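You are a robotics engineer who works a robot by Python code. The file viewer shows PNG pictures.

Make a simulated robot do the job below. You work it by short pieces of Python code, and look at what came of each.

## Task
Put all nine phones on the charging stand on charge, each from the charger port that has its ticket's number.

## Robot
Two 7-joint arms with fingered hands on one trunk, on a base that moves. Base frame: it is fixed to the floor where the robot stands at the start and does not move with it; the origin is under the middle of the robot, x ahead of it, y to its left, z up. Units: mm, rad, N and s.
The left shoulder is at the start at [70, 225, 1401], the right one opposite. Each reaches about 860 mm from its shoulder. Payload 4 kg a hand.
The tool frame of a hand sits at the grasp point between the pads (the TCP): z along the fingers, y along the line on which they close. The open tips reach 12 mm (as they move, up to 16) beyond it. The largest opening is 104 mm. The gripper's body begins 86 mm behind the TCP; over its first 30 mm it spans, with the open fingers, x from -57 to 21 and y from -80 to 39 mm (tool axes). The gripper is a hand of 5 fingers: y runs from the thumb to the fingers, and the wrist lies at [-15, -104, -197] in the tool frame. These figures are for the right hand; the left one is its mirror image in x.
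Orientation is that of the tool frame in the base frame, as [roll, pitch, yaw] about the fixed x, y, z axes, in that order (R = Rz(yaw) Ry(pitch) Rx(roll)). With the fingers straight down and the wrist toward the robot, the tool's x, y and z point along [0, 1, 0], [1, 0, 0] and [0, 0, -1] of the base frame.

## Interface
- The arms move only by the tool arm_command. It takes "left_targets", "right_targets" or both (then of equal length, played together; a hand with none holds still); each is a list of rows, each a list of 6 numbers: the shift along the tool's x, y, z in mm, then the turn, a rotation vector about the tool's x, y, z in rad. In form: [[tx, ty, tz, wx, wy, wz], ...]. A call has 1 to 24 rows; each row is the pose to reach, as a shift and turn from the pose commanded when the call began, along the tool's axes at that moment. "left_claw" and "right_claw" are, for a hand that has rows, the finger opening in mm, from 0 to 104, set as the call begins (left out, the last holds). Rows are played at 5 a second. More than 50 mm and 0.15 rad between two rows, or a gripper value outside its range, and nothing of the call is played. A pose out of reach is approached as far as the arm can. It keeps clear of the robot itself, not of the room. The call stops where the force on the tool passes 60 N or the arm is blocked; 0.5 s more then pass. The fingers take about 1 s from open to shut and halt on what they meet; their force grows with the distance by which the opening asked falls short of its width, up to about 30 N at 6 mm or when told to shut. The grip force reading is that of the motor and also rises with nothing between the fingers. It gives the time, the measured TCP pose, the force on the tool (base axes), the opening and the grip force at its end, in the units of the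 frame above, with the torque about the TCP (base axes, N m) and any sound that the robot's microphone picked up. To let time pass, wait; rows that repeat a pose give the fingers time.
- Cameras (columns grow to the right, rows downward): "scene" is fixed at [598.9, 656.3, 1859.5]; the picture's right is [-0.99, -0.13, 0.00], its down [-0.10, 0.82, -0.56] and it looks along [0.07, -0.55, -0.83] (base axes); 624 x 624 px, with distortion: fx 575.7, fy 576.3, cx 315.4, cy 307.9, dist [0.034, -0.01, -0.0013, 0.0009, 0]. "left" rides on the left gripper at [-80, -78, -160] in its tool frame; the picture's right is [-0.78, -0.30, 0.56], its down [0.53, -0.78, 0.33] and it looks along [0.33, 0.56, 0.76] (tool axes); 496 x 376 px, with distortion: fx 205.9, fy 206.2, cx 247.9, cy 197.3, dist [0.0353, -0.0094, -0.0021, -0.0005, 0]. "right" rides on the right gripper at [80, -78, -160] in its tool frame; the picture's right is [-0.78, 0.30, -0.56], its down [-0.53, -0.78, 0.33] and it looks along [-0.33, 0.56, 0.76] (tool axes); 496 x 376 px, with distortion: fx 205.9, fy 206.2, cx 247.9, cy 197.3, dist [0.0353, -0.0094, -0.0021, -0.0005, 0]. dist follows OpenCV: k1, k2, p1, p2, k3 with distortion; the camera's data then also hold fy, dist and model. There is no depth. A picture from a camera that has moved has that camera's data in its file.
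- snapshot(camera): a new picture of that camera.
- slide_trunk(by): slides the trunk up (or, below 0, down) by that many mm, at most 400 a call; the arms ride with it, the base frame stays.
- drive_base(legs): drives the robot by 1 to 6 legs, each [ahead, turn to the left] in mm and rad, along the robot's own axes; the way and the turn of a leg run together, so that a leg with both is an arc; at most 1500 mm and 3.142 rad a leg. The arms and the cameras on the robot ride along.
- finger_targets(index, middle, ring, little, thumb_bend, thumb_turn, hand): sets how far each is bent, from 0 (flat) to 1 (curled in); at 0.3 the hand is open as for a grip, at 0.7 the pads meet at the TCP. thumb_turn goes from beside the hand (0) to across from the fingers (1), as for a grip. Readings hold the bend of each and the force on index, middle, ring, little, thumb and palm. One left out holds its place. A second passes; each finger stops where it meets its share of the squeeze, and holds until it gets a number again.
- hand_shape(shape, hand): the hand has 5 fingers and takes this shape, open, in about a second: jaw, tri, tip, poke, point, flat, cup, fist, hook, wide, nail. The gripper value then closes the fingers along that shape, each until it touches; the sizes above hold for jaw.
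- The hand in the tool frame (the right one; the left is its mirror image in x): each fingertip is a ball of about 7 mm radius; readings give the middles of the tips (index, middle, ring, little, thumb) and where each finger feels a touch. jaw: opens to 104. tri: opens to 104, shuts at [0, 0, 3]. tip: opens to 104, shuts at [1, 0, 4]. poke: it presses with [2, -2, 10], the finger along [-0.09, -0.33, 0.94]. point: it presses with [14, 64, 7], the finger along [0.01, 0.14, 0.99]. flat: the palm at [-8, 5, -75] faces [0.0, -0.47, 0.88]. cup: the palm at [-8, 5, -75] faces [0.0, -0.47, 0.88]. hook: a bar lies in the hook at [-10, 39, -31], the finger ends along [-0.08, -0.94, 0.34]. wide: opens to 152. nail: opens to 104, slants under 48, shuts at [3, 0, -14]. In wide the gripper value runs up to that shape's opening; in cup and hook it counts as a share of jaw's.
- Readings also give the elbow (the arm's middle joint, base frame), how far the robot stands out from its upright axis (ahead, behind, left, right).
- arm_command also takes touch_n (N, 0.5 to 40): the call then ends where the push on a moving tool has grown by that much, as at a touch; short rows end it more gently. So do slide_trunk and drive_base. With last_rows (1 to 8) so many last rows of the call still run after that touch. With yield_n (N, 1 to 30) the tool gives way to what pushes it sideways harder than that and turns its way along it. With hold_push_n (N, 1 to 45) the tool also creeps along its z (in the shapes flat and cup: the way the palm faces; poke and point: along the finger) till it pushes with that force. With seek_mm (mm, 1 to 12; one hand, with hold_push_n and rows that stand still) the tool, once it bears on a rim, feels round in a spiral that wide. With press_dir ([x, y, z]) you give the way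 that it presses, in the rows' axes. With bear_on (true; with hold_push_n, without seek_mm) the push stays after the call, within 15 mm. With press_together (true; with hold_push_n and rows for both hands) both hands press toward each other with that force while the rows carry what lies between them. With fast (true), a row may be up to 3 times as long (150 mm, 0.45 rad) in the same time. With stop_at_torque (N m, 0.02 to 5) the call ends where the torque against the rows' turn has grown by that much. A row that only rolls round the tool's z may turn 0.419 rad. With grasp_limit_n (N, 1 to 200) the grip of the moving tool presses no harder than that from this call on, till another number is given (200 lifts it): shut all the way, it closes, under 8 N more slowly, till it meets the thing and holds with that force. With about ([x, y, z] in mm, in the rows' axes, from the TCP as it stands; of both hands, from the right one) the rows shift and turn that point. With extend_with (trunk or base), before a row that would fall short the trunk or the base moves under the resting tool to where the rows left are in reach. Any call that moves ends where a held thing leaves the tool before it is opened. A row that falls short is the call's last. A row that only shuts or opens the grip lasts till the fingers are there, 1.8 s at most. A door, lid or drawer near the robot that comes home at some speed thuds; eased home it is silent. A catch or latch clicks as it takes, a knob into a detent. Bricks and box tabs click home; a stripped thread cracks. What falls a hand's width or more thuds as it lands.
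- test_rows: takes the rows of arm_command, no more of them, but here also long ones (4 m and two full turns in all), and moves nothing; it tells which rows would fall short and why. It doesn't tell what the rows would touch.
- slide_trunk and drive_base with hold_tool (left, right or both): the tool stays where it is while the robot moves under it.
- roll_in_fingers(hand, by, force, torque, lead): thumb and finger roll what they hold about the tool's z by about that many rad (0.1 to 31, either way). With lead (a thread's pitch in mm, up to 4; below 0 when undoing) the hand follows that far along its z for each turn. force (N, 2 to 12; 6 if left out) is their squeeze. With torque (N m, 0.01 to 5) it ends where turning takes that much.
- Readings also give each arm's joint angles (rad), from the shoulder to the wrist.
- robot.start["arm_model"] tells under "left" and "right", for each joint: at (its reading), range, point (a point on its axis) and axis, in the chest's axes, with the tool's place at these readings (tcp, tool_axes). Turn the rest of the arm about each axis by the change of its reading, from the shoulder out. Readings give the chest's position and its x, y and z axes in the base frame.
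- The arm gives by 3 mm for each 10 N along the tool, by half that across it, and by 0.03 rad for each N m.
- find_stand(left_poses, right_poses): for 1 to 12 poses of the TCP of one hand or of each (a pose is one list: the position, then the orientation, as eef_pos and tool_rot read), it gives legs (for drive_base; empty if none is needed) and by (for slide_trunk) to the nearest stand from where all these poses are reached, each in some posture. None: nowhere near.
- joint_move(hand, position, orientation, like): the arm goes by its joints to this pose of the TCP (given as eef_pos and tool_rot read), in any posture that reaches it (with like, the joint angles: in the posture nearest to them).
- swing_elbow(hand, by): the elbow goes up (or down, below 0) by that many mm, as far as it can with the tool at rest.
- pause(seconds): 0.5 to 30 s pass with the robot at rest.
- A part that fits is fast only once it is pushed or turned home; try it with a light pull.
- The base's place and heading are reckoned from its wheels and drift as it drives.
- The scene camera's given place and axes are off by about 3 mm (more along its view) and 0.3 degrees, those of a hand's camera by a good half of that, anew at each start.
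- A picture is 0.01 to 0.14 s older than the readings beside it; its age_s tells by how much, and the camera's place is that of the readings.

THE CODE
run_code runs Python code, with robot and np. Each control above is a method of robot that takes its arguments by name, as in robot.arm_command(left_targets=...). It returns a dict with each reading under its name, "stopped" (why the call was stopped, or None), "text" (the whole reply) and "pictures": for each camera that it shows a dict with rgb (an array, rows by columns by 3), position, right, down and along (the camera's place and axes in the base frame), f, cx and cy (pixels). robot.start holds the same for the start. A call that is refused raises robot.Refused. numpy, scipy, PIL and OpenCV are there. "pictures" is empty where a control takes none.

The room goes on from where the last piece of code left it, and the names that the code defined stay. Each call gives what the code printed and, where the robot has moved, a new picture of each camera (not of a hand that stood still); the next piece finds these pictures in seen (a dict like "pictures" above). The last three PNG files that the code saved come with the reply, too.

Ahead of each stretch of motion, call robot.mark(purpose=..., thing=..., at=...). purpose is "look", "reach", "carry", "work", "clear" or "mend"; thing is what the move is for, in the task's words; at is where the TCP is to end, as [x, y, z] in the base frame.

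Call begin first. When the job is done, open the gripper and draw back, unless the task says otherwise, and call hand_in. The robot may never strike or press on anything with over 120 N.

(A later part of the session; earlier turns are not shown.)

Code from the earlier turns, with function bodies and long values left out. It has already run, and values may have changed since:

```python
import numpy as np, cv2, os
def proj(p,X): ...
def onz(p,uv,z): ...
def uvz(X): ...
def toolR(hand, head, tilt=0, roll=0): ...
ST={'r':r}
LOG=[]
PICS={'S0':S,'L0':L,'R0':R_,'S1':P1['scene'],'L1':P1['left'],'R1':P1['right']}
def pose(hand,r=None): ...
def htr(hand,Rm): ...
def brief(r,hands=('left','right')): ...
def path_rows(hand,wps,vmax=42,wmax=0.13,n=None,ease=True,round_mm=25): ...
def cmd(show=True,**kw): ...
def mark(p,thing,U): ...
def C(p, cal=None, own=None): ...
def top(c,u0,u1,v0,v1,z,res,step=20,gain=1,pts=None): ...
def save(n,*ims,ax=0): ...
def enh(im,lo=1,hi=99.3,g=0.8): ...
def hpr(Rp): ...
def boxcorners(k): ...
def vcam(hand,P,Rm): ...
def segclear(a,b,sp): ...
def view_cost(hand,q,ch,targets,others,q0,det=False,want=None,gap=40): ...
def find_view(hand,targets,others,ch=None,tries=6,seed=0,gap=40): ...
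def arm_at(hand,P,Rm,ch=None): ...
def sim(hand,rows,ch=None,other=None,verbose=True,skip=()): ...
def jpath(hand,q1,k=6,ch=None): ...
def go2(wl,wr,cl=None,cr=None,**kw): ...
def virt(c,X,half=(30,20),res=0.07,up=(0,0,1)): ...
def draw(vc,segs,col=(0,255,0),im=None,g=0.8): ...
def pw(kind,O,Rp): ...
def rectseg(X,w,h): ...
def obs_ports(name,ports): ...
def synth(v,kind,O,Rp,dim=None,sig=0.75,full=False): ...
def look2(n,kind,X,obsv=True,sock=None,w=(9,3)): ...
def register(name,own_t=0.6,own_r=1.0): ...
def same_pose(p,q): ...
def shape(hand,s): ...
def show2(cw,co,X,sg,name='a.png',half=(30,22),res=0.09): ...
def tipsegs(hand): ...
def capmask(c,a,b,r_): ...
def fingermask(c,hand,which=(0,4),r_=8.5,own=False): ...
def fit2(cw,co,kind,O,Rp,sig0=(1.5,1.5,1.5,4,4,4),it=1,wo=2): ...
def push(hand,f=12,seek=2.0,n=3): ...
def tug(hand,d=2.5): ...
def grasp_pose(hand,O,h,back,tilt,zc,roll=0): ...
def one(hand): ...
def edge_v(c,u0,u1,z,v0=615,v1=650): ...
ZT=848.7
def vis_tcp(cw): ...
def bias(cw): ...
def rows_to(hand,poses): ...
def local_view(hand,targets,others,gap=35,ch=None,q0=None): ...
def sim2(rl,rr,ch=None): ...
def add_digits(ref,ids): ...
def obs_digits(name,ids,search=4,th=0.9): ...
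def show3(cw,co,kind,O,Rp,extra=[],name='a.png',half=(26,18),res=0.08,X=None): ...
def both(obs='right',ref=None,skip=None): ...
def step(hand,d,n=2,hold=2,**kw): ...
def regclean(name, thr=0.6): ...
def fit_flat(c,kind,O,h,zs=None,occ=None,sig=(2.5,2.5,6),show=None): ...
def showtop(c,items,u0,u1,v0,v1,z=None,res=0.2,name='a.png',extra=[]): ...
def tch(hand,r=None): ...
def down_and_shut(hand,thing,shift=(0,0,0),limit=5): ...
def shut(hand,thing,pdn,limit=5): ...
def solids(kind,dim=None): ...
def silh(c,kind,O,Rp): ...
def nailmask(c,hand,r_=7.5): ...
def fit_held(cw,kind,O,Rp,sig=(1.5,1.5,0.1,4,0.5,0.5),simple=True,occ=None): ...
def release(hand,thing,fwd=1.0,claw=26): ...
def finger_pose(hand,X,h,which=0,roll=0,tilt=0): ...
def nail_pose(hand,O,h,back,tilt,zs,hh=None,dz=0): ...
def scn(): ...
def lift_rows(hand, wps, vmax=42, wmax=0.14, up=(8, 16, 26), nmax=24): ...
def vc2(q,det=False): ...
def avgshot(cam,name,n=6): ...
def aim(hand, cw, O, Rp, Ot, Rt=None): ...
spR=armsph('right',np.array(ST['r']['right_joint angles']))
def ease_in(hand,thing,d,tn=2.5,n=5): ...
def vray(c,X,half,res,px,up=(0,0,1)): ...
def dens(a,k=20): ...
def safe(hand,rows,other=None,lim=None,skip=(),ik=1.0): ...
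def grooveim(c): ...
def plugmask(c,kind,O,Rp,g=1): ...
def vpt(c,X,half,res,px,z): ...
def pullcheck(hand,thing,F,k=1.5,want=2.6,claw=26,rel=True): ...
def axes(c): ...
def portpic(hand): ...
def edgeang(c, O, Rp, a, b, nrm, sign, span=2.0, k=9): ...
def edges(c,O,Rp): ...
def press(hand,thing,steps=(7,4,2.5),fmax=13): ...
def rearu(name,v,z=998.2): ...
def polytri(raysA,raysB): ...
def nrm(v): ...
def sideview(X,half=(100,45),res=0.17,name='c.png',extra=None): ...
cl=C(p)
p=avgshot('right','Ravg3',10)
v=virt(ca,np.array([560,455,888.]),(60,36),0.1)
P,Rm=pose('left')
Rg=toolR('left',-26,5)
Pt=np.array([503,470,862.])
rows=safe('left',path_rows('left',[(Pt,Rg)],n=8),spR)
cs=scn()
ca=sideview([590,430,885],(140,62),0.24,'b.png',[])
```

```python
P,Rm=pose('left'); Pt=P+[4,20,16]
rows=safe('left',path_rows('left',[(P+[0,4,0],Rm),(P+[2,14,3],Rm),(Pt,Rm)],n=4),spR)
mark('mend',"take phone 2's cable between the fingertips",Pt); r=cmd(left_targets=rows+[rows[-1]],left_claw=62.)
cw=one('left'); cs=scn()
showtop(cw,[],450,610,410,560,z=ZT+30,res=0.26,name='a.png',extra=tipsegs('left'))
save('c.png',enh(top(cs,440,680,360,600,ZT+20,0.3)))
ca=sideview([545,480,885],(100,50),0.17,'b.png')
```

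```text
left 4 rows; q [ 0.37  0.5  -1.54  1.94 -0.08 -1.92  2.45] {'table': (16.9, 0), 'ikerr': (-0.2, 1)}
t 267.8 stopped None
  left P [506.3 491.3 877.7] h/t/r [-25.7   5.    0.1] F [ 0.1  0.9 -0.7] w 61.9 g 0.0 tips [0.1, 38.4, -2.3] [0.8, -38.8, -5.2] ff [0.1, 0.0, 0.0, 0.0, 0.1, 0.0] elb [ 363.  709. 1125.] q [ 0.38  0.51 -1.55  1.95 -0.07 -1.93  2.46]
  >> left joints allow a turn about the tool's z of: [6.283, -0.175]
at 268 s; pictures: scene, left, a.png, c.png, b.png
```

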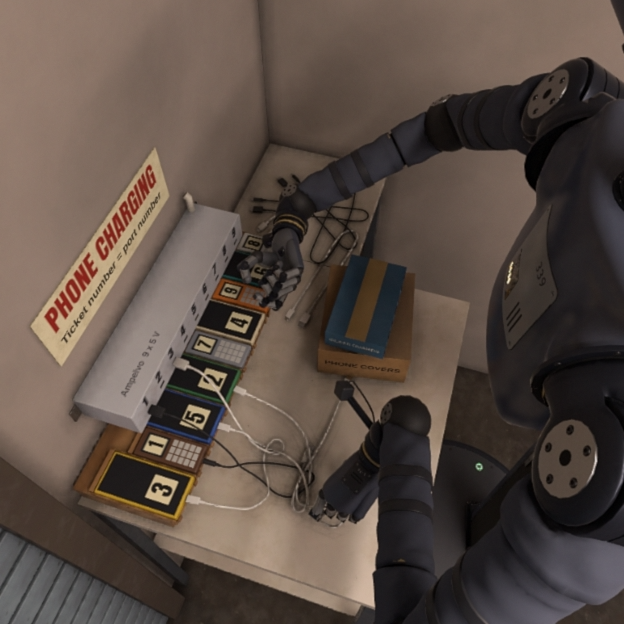

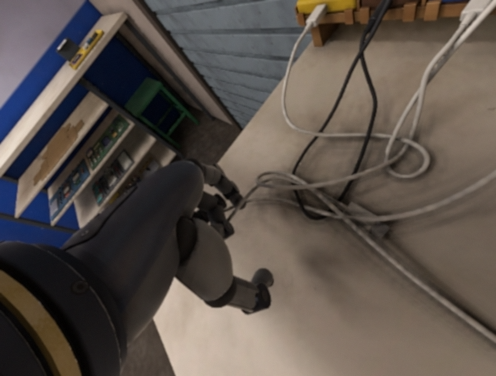

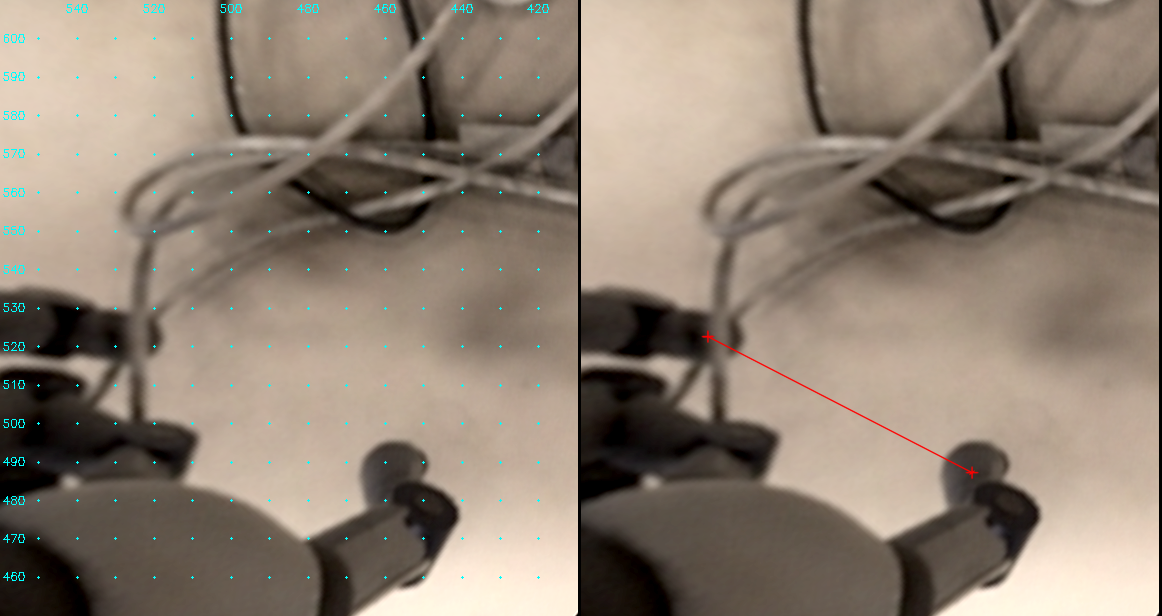

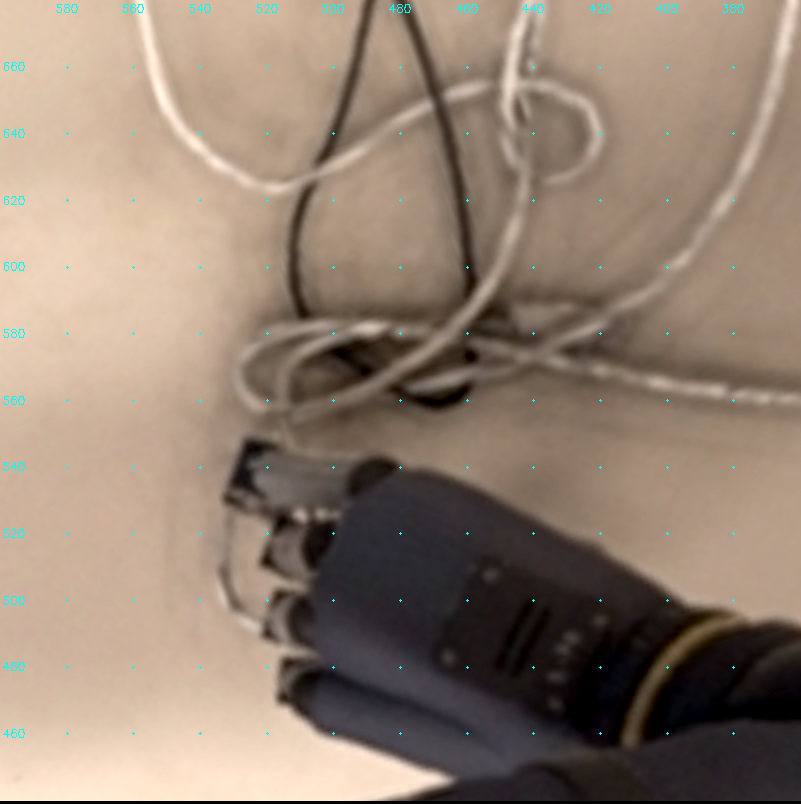

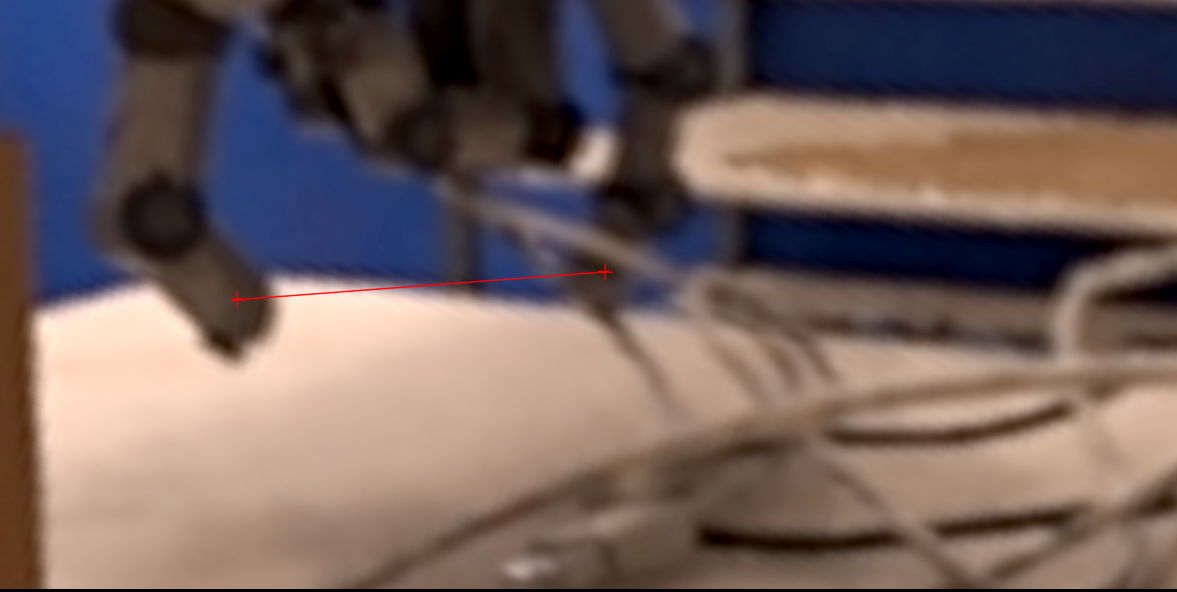

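```python
P,Rm=pose('left'); Xc=np.array([523,518,ZT+39]); Pt=Xc-Rm@np.array([-3,-1,-13.3])+[0,-0.7,0.8]; print(Pt-P)
rows=safe('left',path_rows('left',[(Pt,Rm)],n=4,ease=False),spR)
r=cmd(left_targets=rows+[rows[-1]]*2,left_claw=0.,grasp_limit_n=18)
cw=one('left'); cs=scn()
showtop(cw,[],450,610,410,560,z=ZT+38,res=0.26,name='a.png',extra=tipsegs('left'))
save('c.png',enh(top(cs,440,680,360,600,ZT+20,0.3)))
ca=sideview([545,500,885],(100,50),0.17,'b.png')
```

```text
[15.52 27.76 -2.71]
left 4 rows; q [ 0.41  0.58 -1.52  1.95 -0.04 -1.86  2.44] {'table': (31.5, 3), 'ikerr': (-0.1, 3)}
t 269.5 stopped None
  left P [521.6 519.2 876.1] h/t/r [-25.7   5.    0.1] F [-0.5  0.5 -0.3] w 24.0 g 0.0 tips [-2.3, 17.3, -13.6] [-2.1, -21.5, -14.3] ff [0.0, 0.0, 0.0, 0.0, 0.0, 0.0] elb [ 364.  730. 1138.] q [ 0.4   0.58 -1.52  1.96 -0.04 -1.86  2.43]
  >> left joints allow a turn about the tool's z of: [6.283, -0.524]
at 272 s; pictures: scene, left, a.png, c.png, b.png
```

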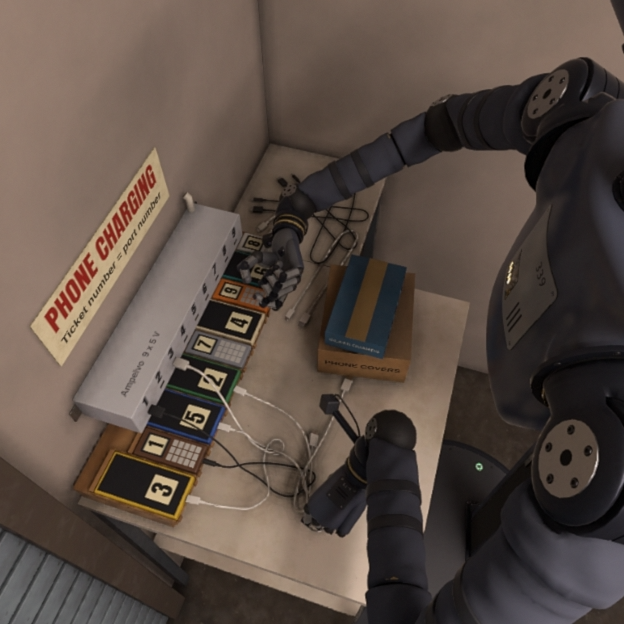

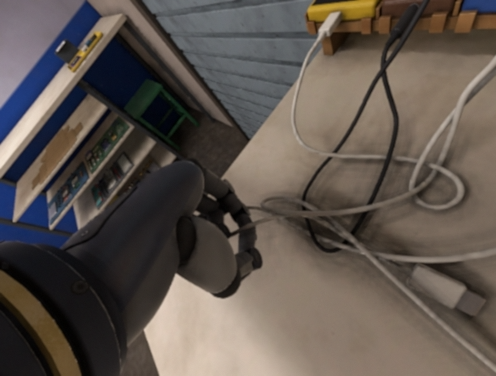

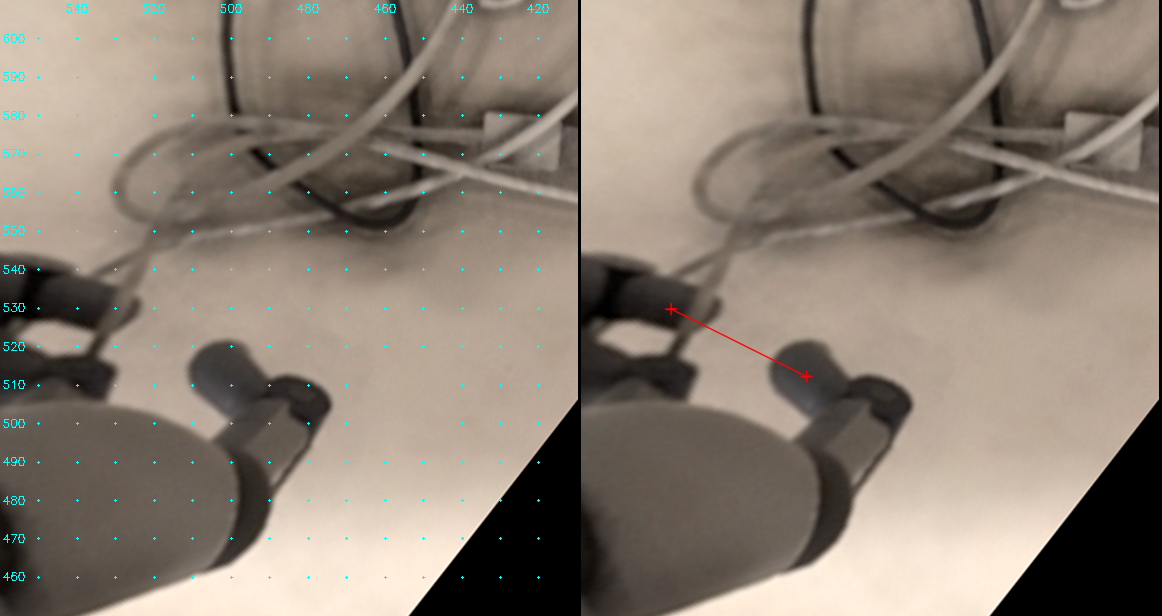

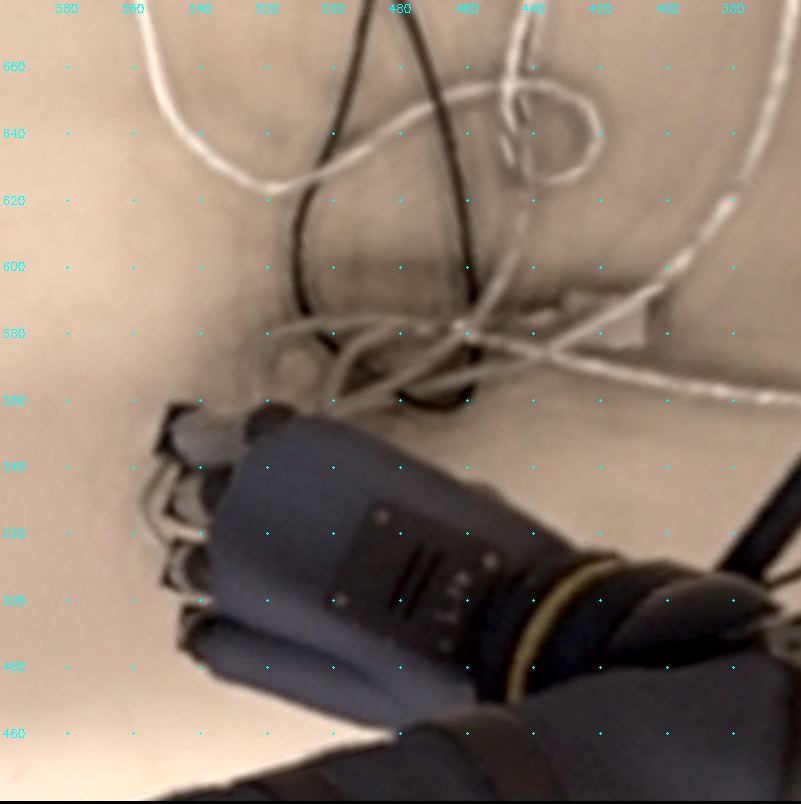

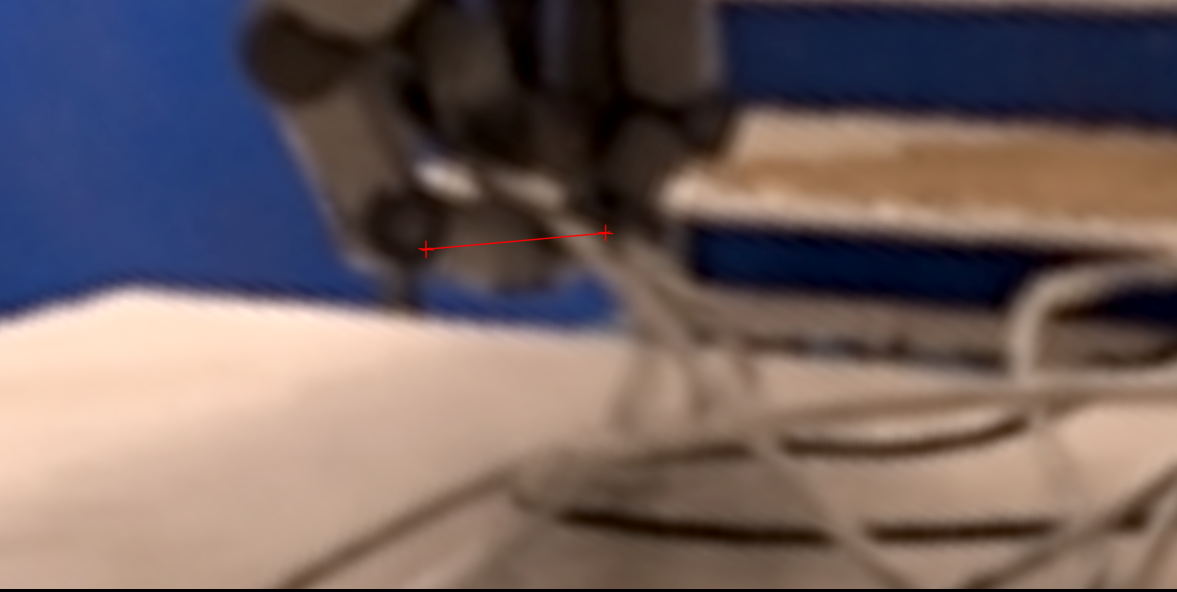

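```python
import inspect
r=robot.snapshot(camera='left'); print([k for k in r.keys()])
cs=scn()
pl=avgshot('left','Lx1',4); pr=avgshot('right','Rx1',3)
big=lambda im,s=2: cv2.resize(enh(im),None,fx=s,fy=s,interpolation=cv2.INTER_CUBIC)
save('a.png',big(cs['rgb'],2))
save('b.png',big(pl['rgb'],2),big(pr['rgb'],2))
```

```text
['stopped', 'text', 'taken', 'pictures']
at 276 s; pictures: a.png, b.png
```

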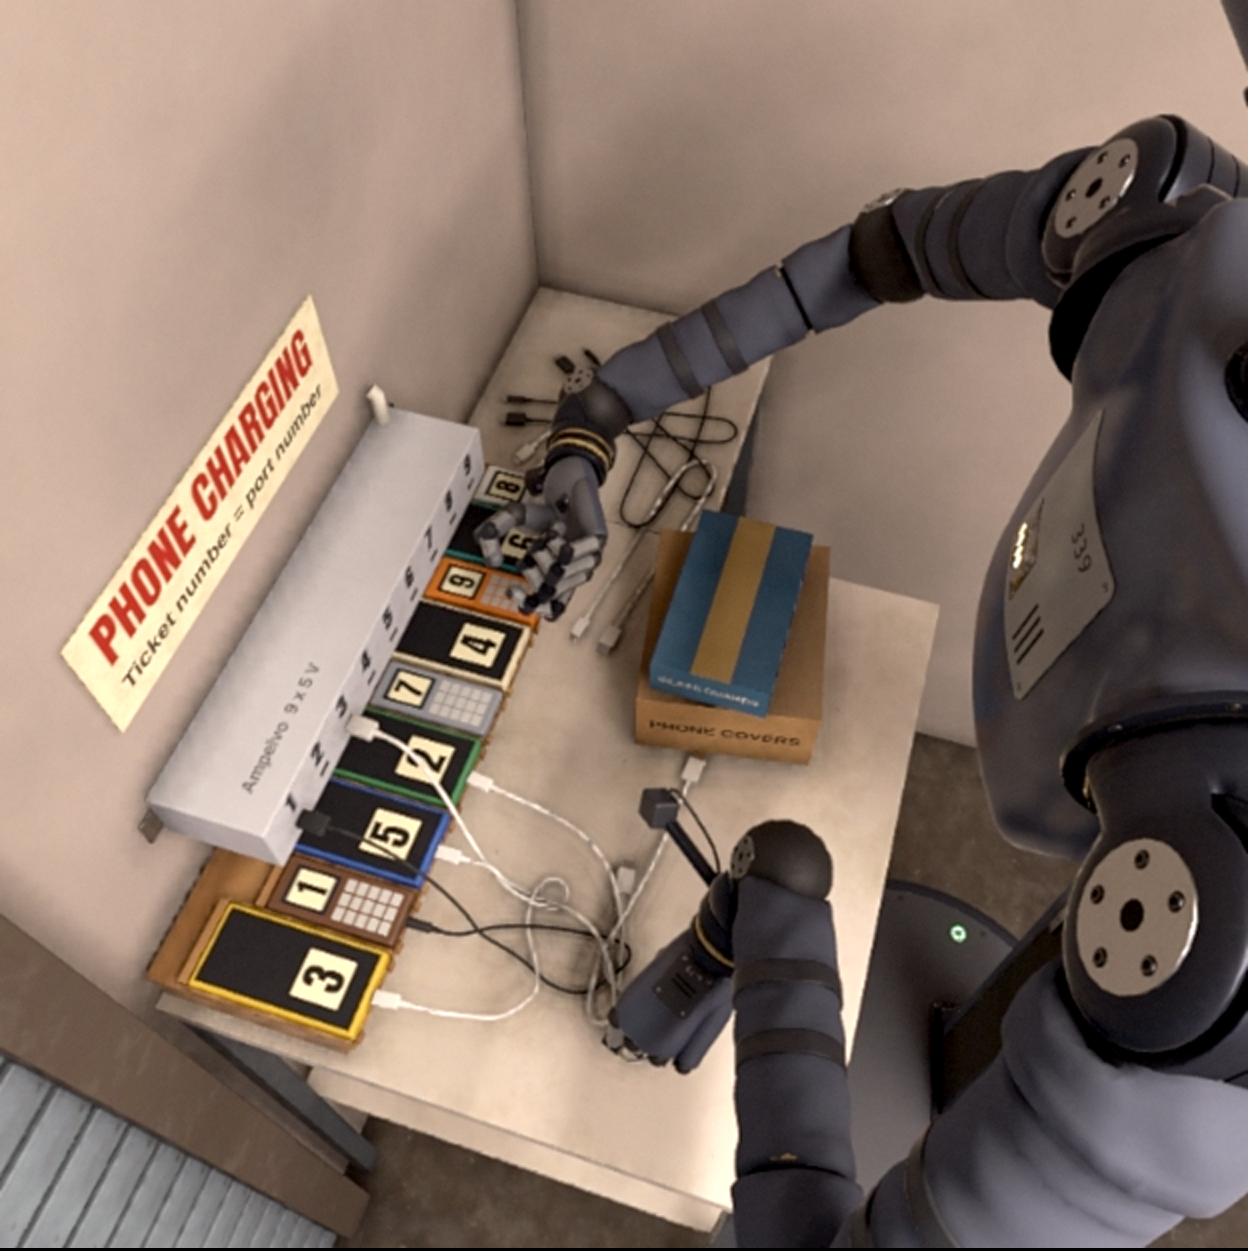

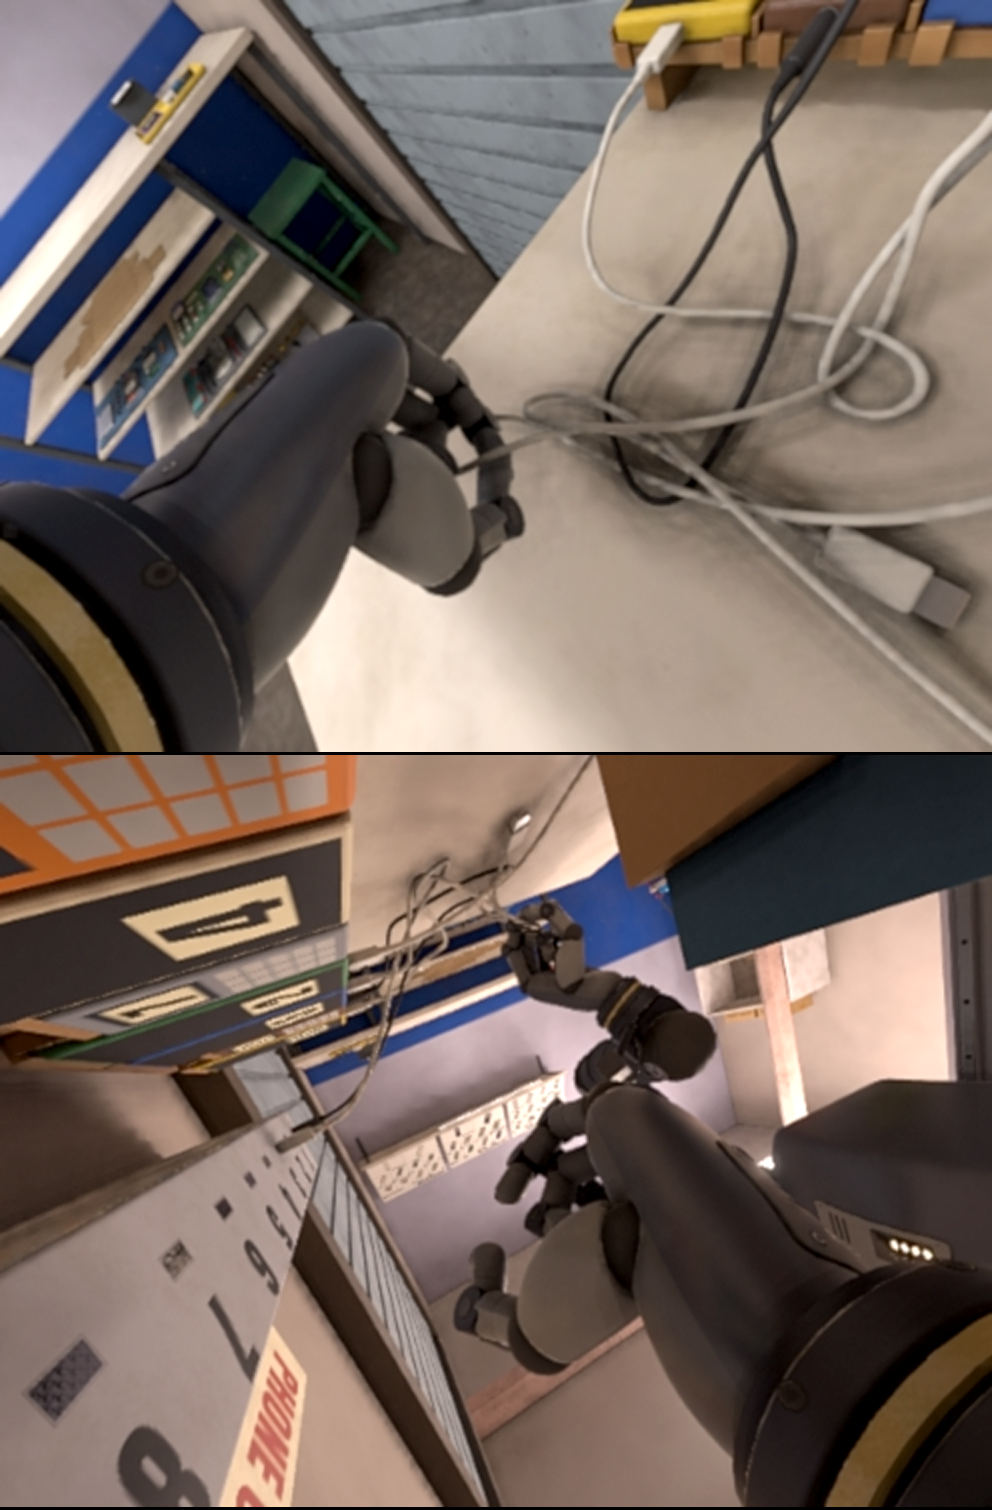

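```python
print(r['text']); print(r['taken'])
cw=one('left'); pl=avgshot('left','Lx1',6); pl['own']=PICS[cw['name']].get('own'); cl=C(pl)
crop=lambda im,x0,y0,x1,y1,s: cv2.resize(enh(im[y0:y1,x0:x1]),None,fx=s,fy=s,interpolation=cv2.INTER_CUBIC)
save('a.png',crop(pl['rgb'],170,140,496,330,4))
ca=sideview((560,490,885),half=(110,55),res=0.17,name='c.png')
ps=avgshot('scene','Sx1',6); ps['pre']=False; cs=C(ps)
save('b.png',enh(top(cs,480,760,240,620,ZT+10,0.33)))
```

```text
taken
at 284 s; pictures: a.png, c.png, b.png
```

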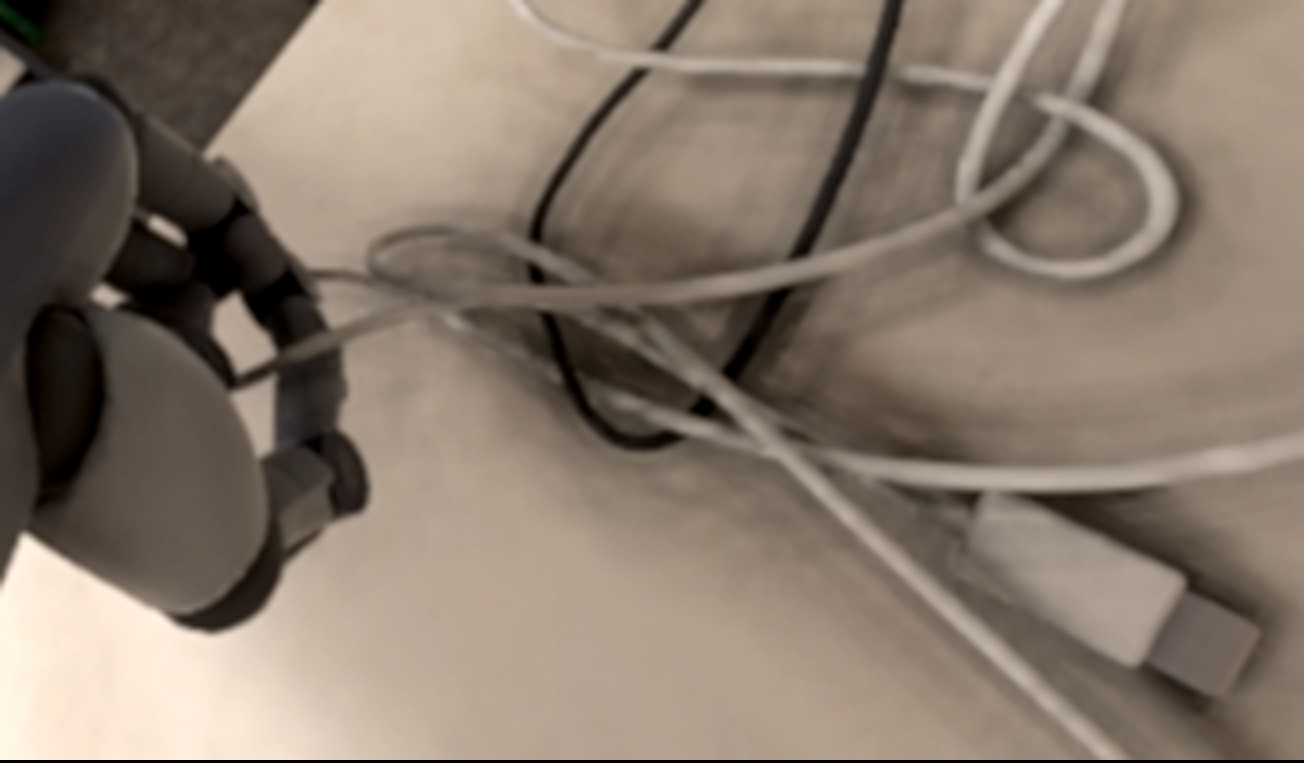

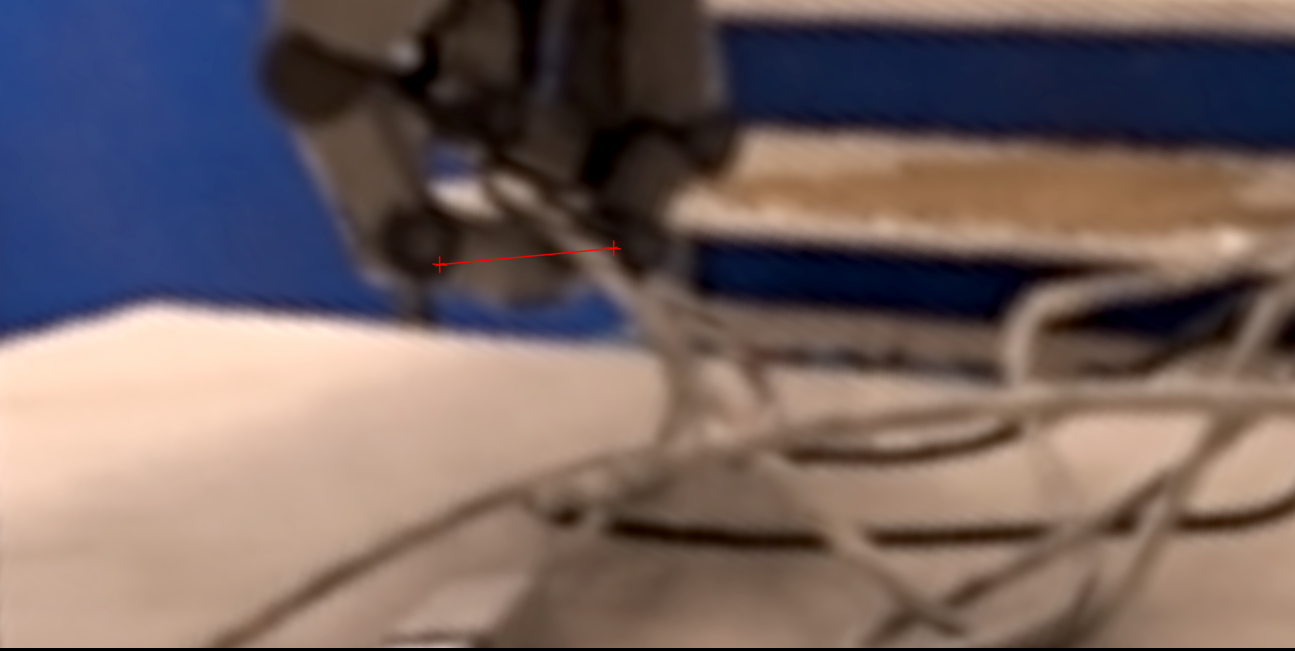

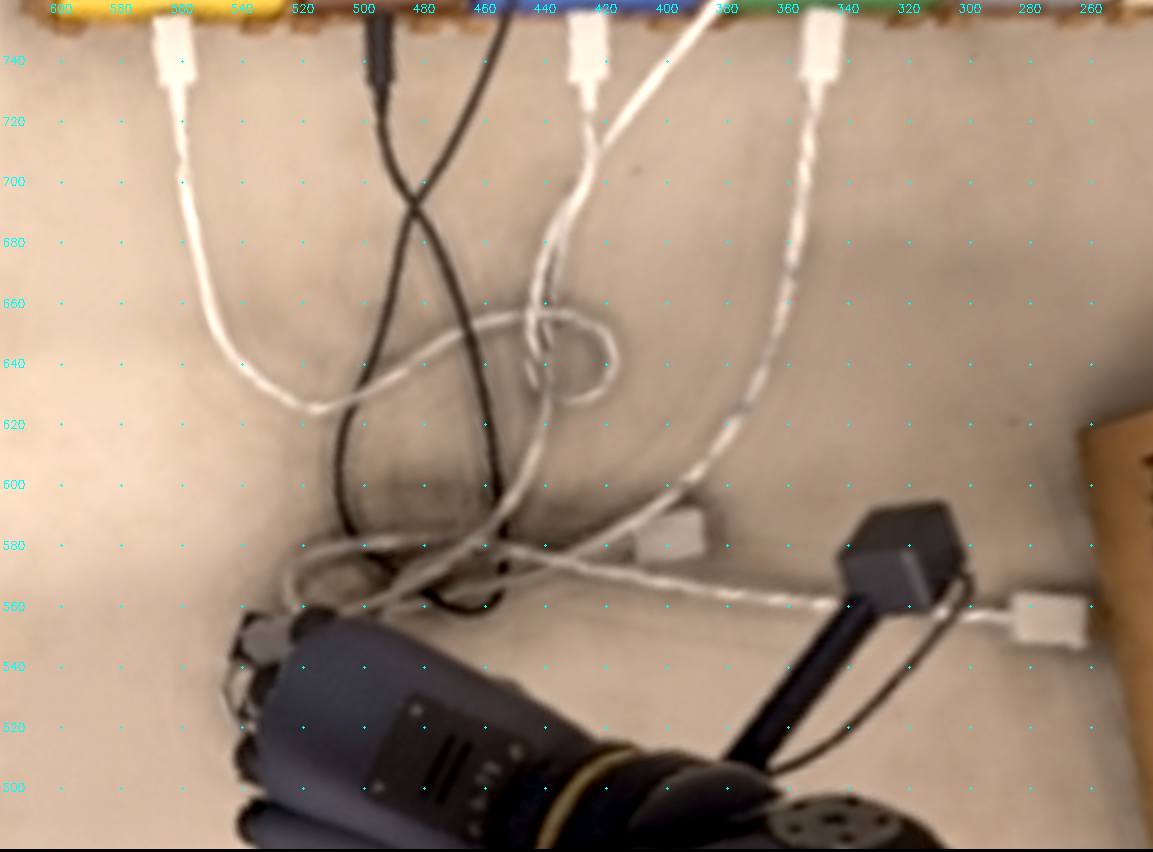

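```python
r=robot.pause(seconds=0.5); ST['r']=r; brief(r); print(r['text'][:3000])
```

```text
t 286.6 stopped None
  left P [521.6 519.1 876.1] h/t/r [-25.7   5.    0.1] F [0.3 0.3 0.9] w 0.2 g 18.0 tips [-5.1, 2.4, -12.7] [-1.9, -5.3, -14.2] ff [0.1, 0.0, 0.0, 0.0, 0.1, 0.0] elb [ 364.  730. 1138.] q [ 0.4   0.58 -1.52  1.96 -0.04 -1.86  2.43]
  right P [ 743.   254.3 1056.4] h/t/r [-125.8 -109.8   24.4] F [0.5 0.5 0.3] w 19.8 g 0.2 tips [2.9, 16.8, -14.7] [1.9, -17.6, -14.3] ff [0.0, 0.0, 0.1, 0.0, 0.1, 0.0] elb [ 485. -100. 1193.] q [ 0.5   0.81 -1.    1.31 -0.4   1.15 -1.03]
time: 286.6
left_eef_pos: [609.6, 412.3, 876.1]
left_tool_rot: [3.139, 0.087, 2.504]
left_force: [0.3, 0.2, 0.9]
left_mean force: [-0.28, 0.08, 0.29]
left_wrist_torque: [-0.02, 0.01, -0.01]
left_width: 0.2
left_grip_force: 18.0
left_shape: nail
left_bend: [0.77, 1.0, 1.0, 1.0, 0.54, 1.0]
left_finger forces: [0.1, 0.0, 0.0, 0.0, 0.1, 0.0]
left_fingertips: [[-5.1, 2.4, -12.7], [9.2, -2.2, -59.5], [25.2, -4.9, -65.9], [36.8, -6.4, -69.7], [-1.9, -5.3, -14.2]]
left_joint angles: [0.401, 0.576, -1.515, 1.955, -0.044, -1.862, 2.431]
left_elbow: [494.1, 649.4, 1137.5]
right_eef_pos: [777.5, 110.7, 1056.4]
right_tool_rot: [-0.93, 1.029, -0.097]
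right_force: [0.6, 0.4, 0.3]
right_mean force: [-0.22, 0.01, 0.03]
right_wrist_torque: [0.01, 0.0, 0.0]
right_width: 19.8
right_grip_force: 0.2
right_shape: nail
right_bend: [0.72, 0.93, 0.95, 0.96, 0.5, 1.0]
right_finger forces: [0.0, 0.0, 0.1, 0.0, 0.1, 0.0]
right_fingertips: [[2.9, 16.8, -14.7], [-8.7, -4.8, -46.8], [-25.0, -7.2, -55.2], [-36.4, -7.9, -61.4], [1.9, -17.6, -14.3]]
right_joint angles: [0.499, 0.808, -1.004, 1.311, -0.398, 1.152, -1.026]
right_elbow: [457.3, -189.4, 1192.8]
trunk travel left (down, up): [-895.0, 45.0]
robot x, y, heading: [288.4, 274.3, -0.059]
stands out: [529.0, 270.0, 451.0, 528.0]
chest position: [287.4, 271.7, 1400.8]
chest axes: [[0.9984, -0.0568, -0.0001], [0.0568, 0.9984, 0.0001], [0.0001, -0.0001, 1.0]]
at 287 s; pictures: scene
```

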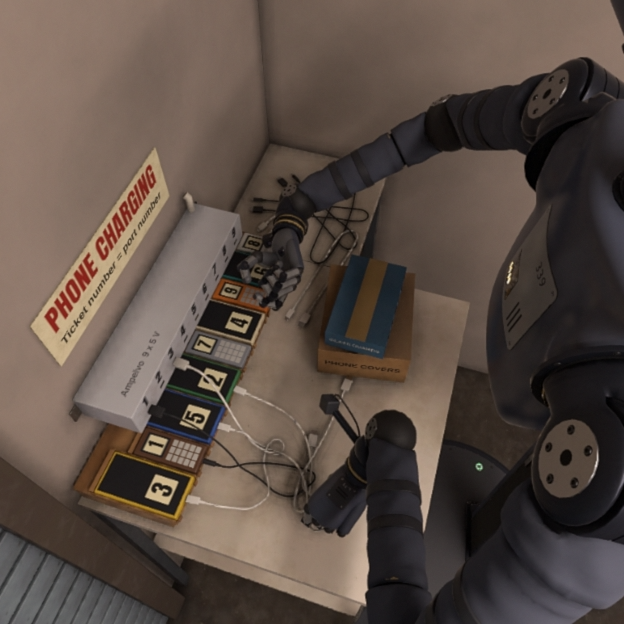

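```python
for l in LOG[-14:]:
    P,Rm=pose('left',l); print(l['time'],P.round(1),htr('left',Rm).round(1),'w',l['left_width'],'F',uvz(l['left_force']).round(1),l['stopped'])
print(list(PICS.keys())[-25:])
```

```text
221.3 [ 690.8  470.4 1000.1] [-11.8   6.2   0.3] w 25.4 F [0.2 0.4 1. ] None
223.4 [538.7 483.4 871. ] [-20.1   7.8  -0.1] w 24.4 F [ 0.6 -0.1  0.4] None
224.5 [536.7 483.6 862.9] [-20.1   7.7  -0.3] w 24.4 F [ 0.3  0.2 -0.3] None
226.4 [537.1 483.4 863. ] [-20.2   7.8  -0.3] w 0.0 F [-0.2  0.9 -0.4] None
230.0 [464.8 497.  865. ] [-32.    4.   -0.2] w 0.0 F [1.2 0.7 0.5] None
233.5 [508.  485.2 861.5] [-23.8   5.9   0. ] w 15.3 F [-0.4  0.2 -0.1] None
234.4 [506.3 491.9 853.1] [-23.9   5.9  -0. ] w 18.6 F [ 0.2  0.2 -0.7] None
236.3 [506.2 491.8 853.3] [-23.9   5.9  -0. ] w 0.0 F [ 0.7 -0.1  0.8] None
240.4 [426.1 495.6 867.1] [-31.8  -0.1   0.2] w 0.0 F [-0.7 -0.3  0. ] None
242.5 [500.6 472.1 866.6] [-22.1   6.   -0.1] w 20.4 F [ 0.2  0.4 -0.2] None
248.6 [393.8 497.4 868.5] [-32.3   0.4   0.1] w 0.2 F [ 2.2 -1.2 -0.4] None
263.6 [502.4 470.1 860. ] [-25.7   5.    0.1] w 0.2 F [0.6 0.4 0.3] None
267.8 [506.3 491.3 877.7] [-25.7   5.    0.1] w 61.9 F [ 0.1  0.9 -0.7] None
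269.5 [521.6 519.2 876.1] [-25.7   5.    0.1] w 24.0 F [-0.5  0.5 -0.3] None
['L100', 'S101', 'Lavg9', 'L102', 'L103', 'L104', 'S105', 'L106', 'L107', 'L108', 'S109', 'L110', 'L111', 'S112', 'L113', 'S114', 'L115', 'S116', 'L117', 'S118', 'S119', 'Lx1', 'Rx1', 'L120', 'Sx1']
at 287 s; pictures: none, as the robot has not moved
```

```python
print(cl['position'].round(1), cs['position'].round(1), ca['position'].round(1))
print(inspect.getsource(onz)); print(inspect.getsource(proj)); 
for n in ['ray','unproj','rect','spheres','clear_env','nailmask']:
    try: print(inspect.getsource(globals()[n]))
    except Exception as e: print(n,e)
save('a.png',enh(top(cl,520,660,340,540,ZT+4,0.2)))
save('b.png',enh(top(cs,520,660,340,540,ZT+4,0.2)))
```

```text
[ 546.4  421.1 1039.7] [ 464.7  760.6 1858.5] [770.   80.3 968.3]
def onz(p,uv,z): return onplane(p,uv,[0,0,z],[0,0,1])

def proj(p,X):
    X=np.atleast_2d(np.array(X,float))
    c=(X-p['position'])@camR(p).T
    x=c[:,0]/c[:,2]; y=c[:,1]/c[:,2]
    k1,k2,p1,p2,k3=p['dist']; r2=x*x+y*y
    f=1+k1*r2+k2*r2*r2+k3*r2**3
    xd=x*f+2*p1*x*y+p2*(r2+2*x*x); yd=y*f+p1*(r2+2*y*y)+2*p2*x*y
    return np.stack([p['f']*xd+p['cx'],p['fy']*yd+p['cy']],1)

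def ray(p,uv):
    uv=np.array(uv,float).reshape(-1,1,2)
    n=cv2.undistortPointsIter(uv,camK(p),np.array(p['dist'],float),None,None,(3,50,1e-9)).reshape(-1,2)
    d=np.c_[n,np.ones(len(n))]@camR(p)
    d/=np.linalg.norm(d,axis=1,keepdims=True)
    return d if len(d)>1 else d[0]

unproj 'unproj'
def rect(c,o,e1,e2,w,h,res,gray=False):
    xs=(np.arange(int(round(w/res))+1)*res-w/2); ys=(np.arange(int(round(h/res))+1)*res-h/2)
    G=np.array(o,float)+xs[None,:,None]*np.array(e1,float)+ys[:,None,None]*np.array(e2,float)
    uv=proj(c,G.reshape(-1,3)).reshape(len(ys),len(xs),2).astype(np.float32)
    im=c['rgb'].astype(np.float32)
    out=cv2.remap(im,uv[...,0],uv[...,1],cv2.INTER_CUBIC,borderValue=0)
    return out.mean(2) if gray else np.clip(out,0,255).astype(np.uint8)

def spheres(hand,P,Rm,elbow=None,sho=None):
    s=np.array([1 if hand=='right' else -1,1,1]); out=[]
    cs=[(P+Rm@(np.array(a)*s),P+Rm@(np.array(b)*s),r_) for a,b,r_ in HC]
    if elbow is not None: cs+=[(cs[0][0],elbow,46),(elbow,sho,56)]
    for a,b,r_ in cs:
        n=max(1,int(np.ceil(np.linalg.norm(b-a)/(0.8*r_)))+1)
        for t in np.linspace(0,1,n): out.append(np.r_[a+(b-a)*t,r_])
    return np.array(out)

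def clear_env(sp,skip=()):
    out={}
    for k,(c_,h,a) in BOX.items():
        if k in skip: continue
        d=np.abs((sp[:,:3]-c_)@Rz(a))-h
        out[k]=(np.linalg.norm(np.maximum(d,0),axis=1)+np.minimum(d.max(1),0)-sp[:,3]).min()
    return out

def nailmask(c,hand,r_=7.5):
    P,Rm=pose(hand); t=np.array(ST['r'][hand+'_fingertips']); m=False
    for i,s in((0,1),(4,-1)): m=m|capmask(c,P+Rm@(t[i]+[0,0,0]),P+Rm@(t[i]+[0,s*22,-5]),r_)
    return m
at 287 s; pictures: a.png, b.png
```

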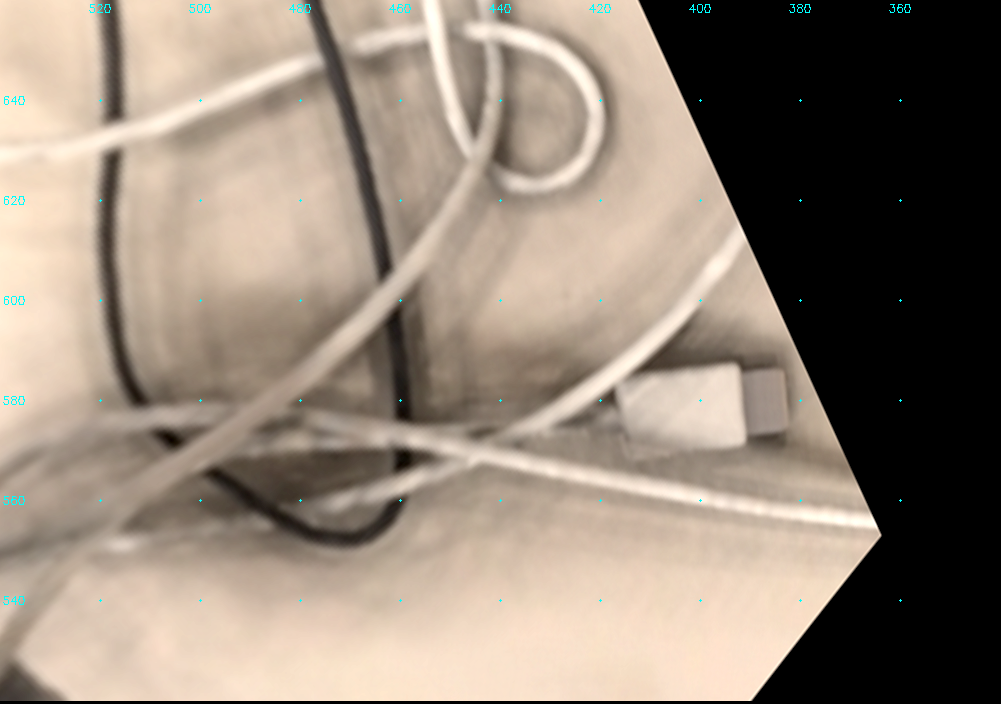

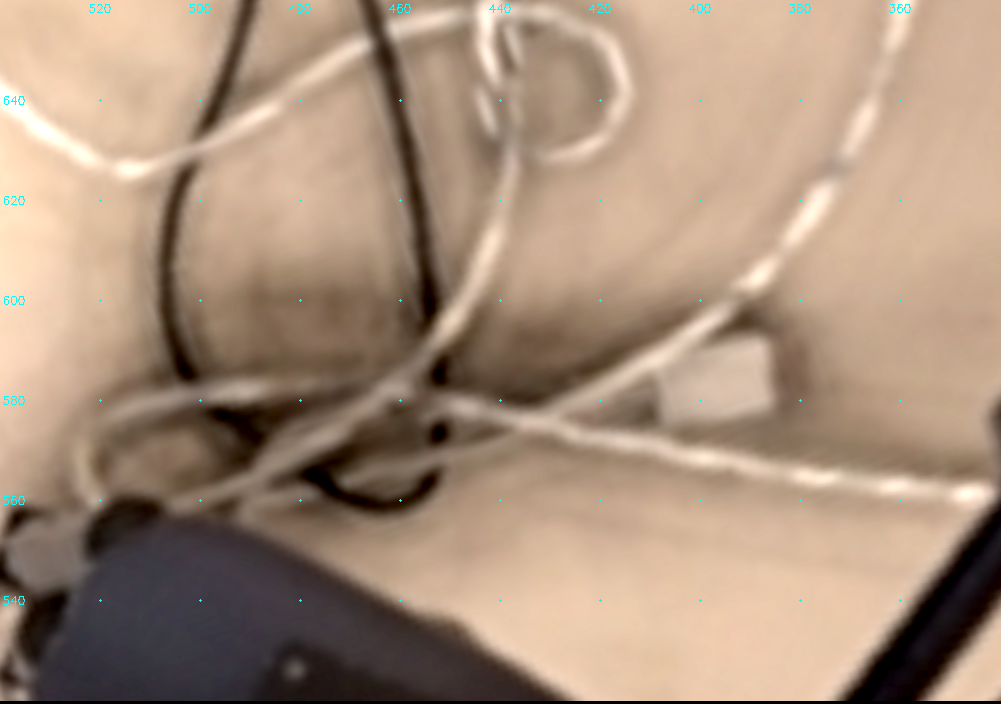

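```python
P,Rm=pose('left'); T=P+[17,-22,-2]
mark('mend','USB-A end of the cable of phone 2: feed it clear of its own strand',T)
rows=path_rows('left',[(T,Rm)],n=4)
r=cmd(left_targets=safe('left',rows,spR),touch_n=3)
def look2(u0=500,u1=660,v0=320,v1=560,res=0.24):
    cw=one('left'); cs=scn()
    save('a.png',enh(top(cw,u0,u1,v0,v1,ZT+4,res)),enh(top(cs,u0,u1,v0,v1,ZT+4,res))); return cw,cs
cw,cs=look2()
```

```text
left 4 rows; q [ 0.42  0.5  -1.5   1.89 -0.03 -1.88  2.41] {'table': (30.6, 3), 'ikerr': (-0.2, 1)}
t 288.8 stopped None
  left P [538.8 495.5 872.3] h/t/r [-25.7   5.    0.1] F [ 0.3 -0.4 -0.5] w 0.2 g 18.1 tips [-5.1, 2.4, -12.7] [-1.9, -5.3, -14.2] ff [0.0, 0.1, 0.1, 0.0, 0.0, 0.0] elb [ 378.  709. 1130.] q [ 0.43  0.5  -1.51  1.89 -0.02 -1.88  2.42]
  >> left joints allow a turn about the tool's z of: [6.283, -0.524]
at 289 s; pictures: scene, left, a.png
```

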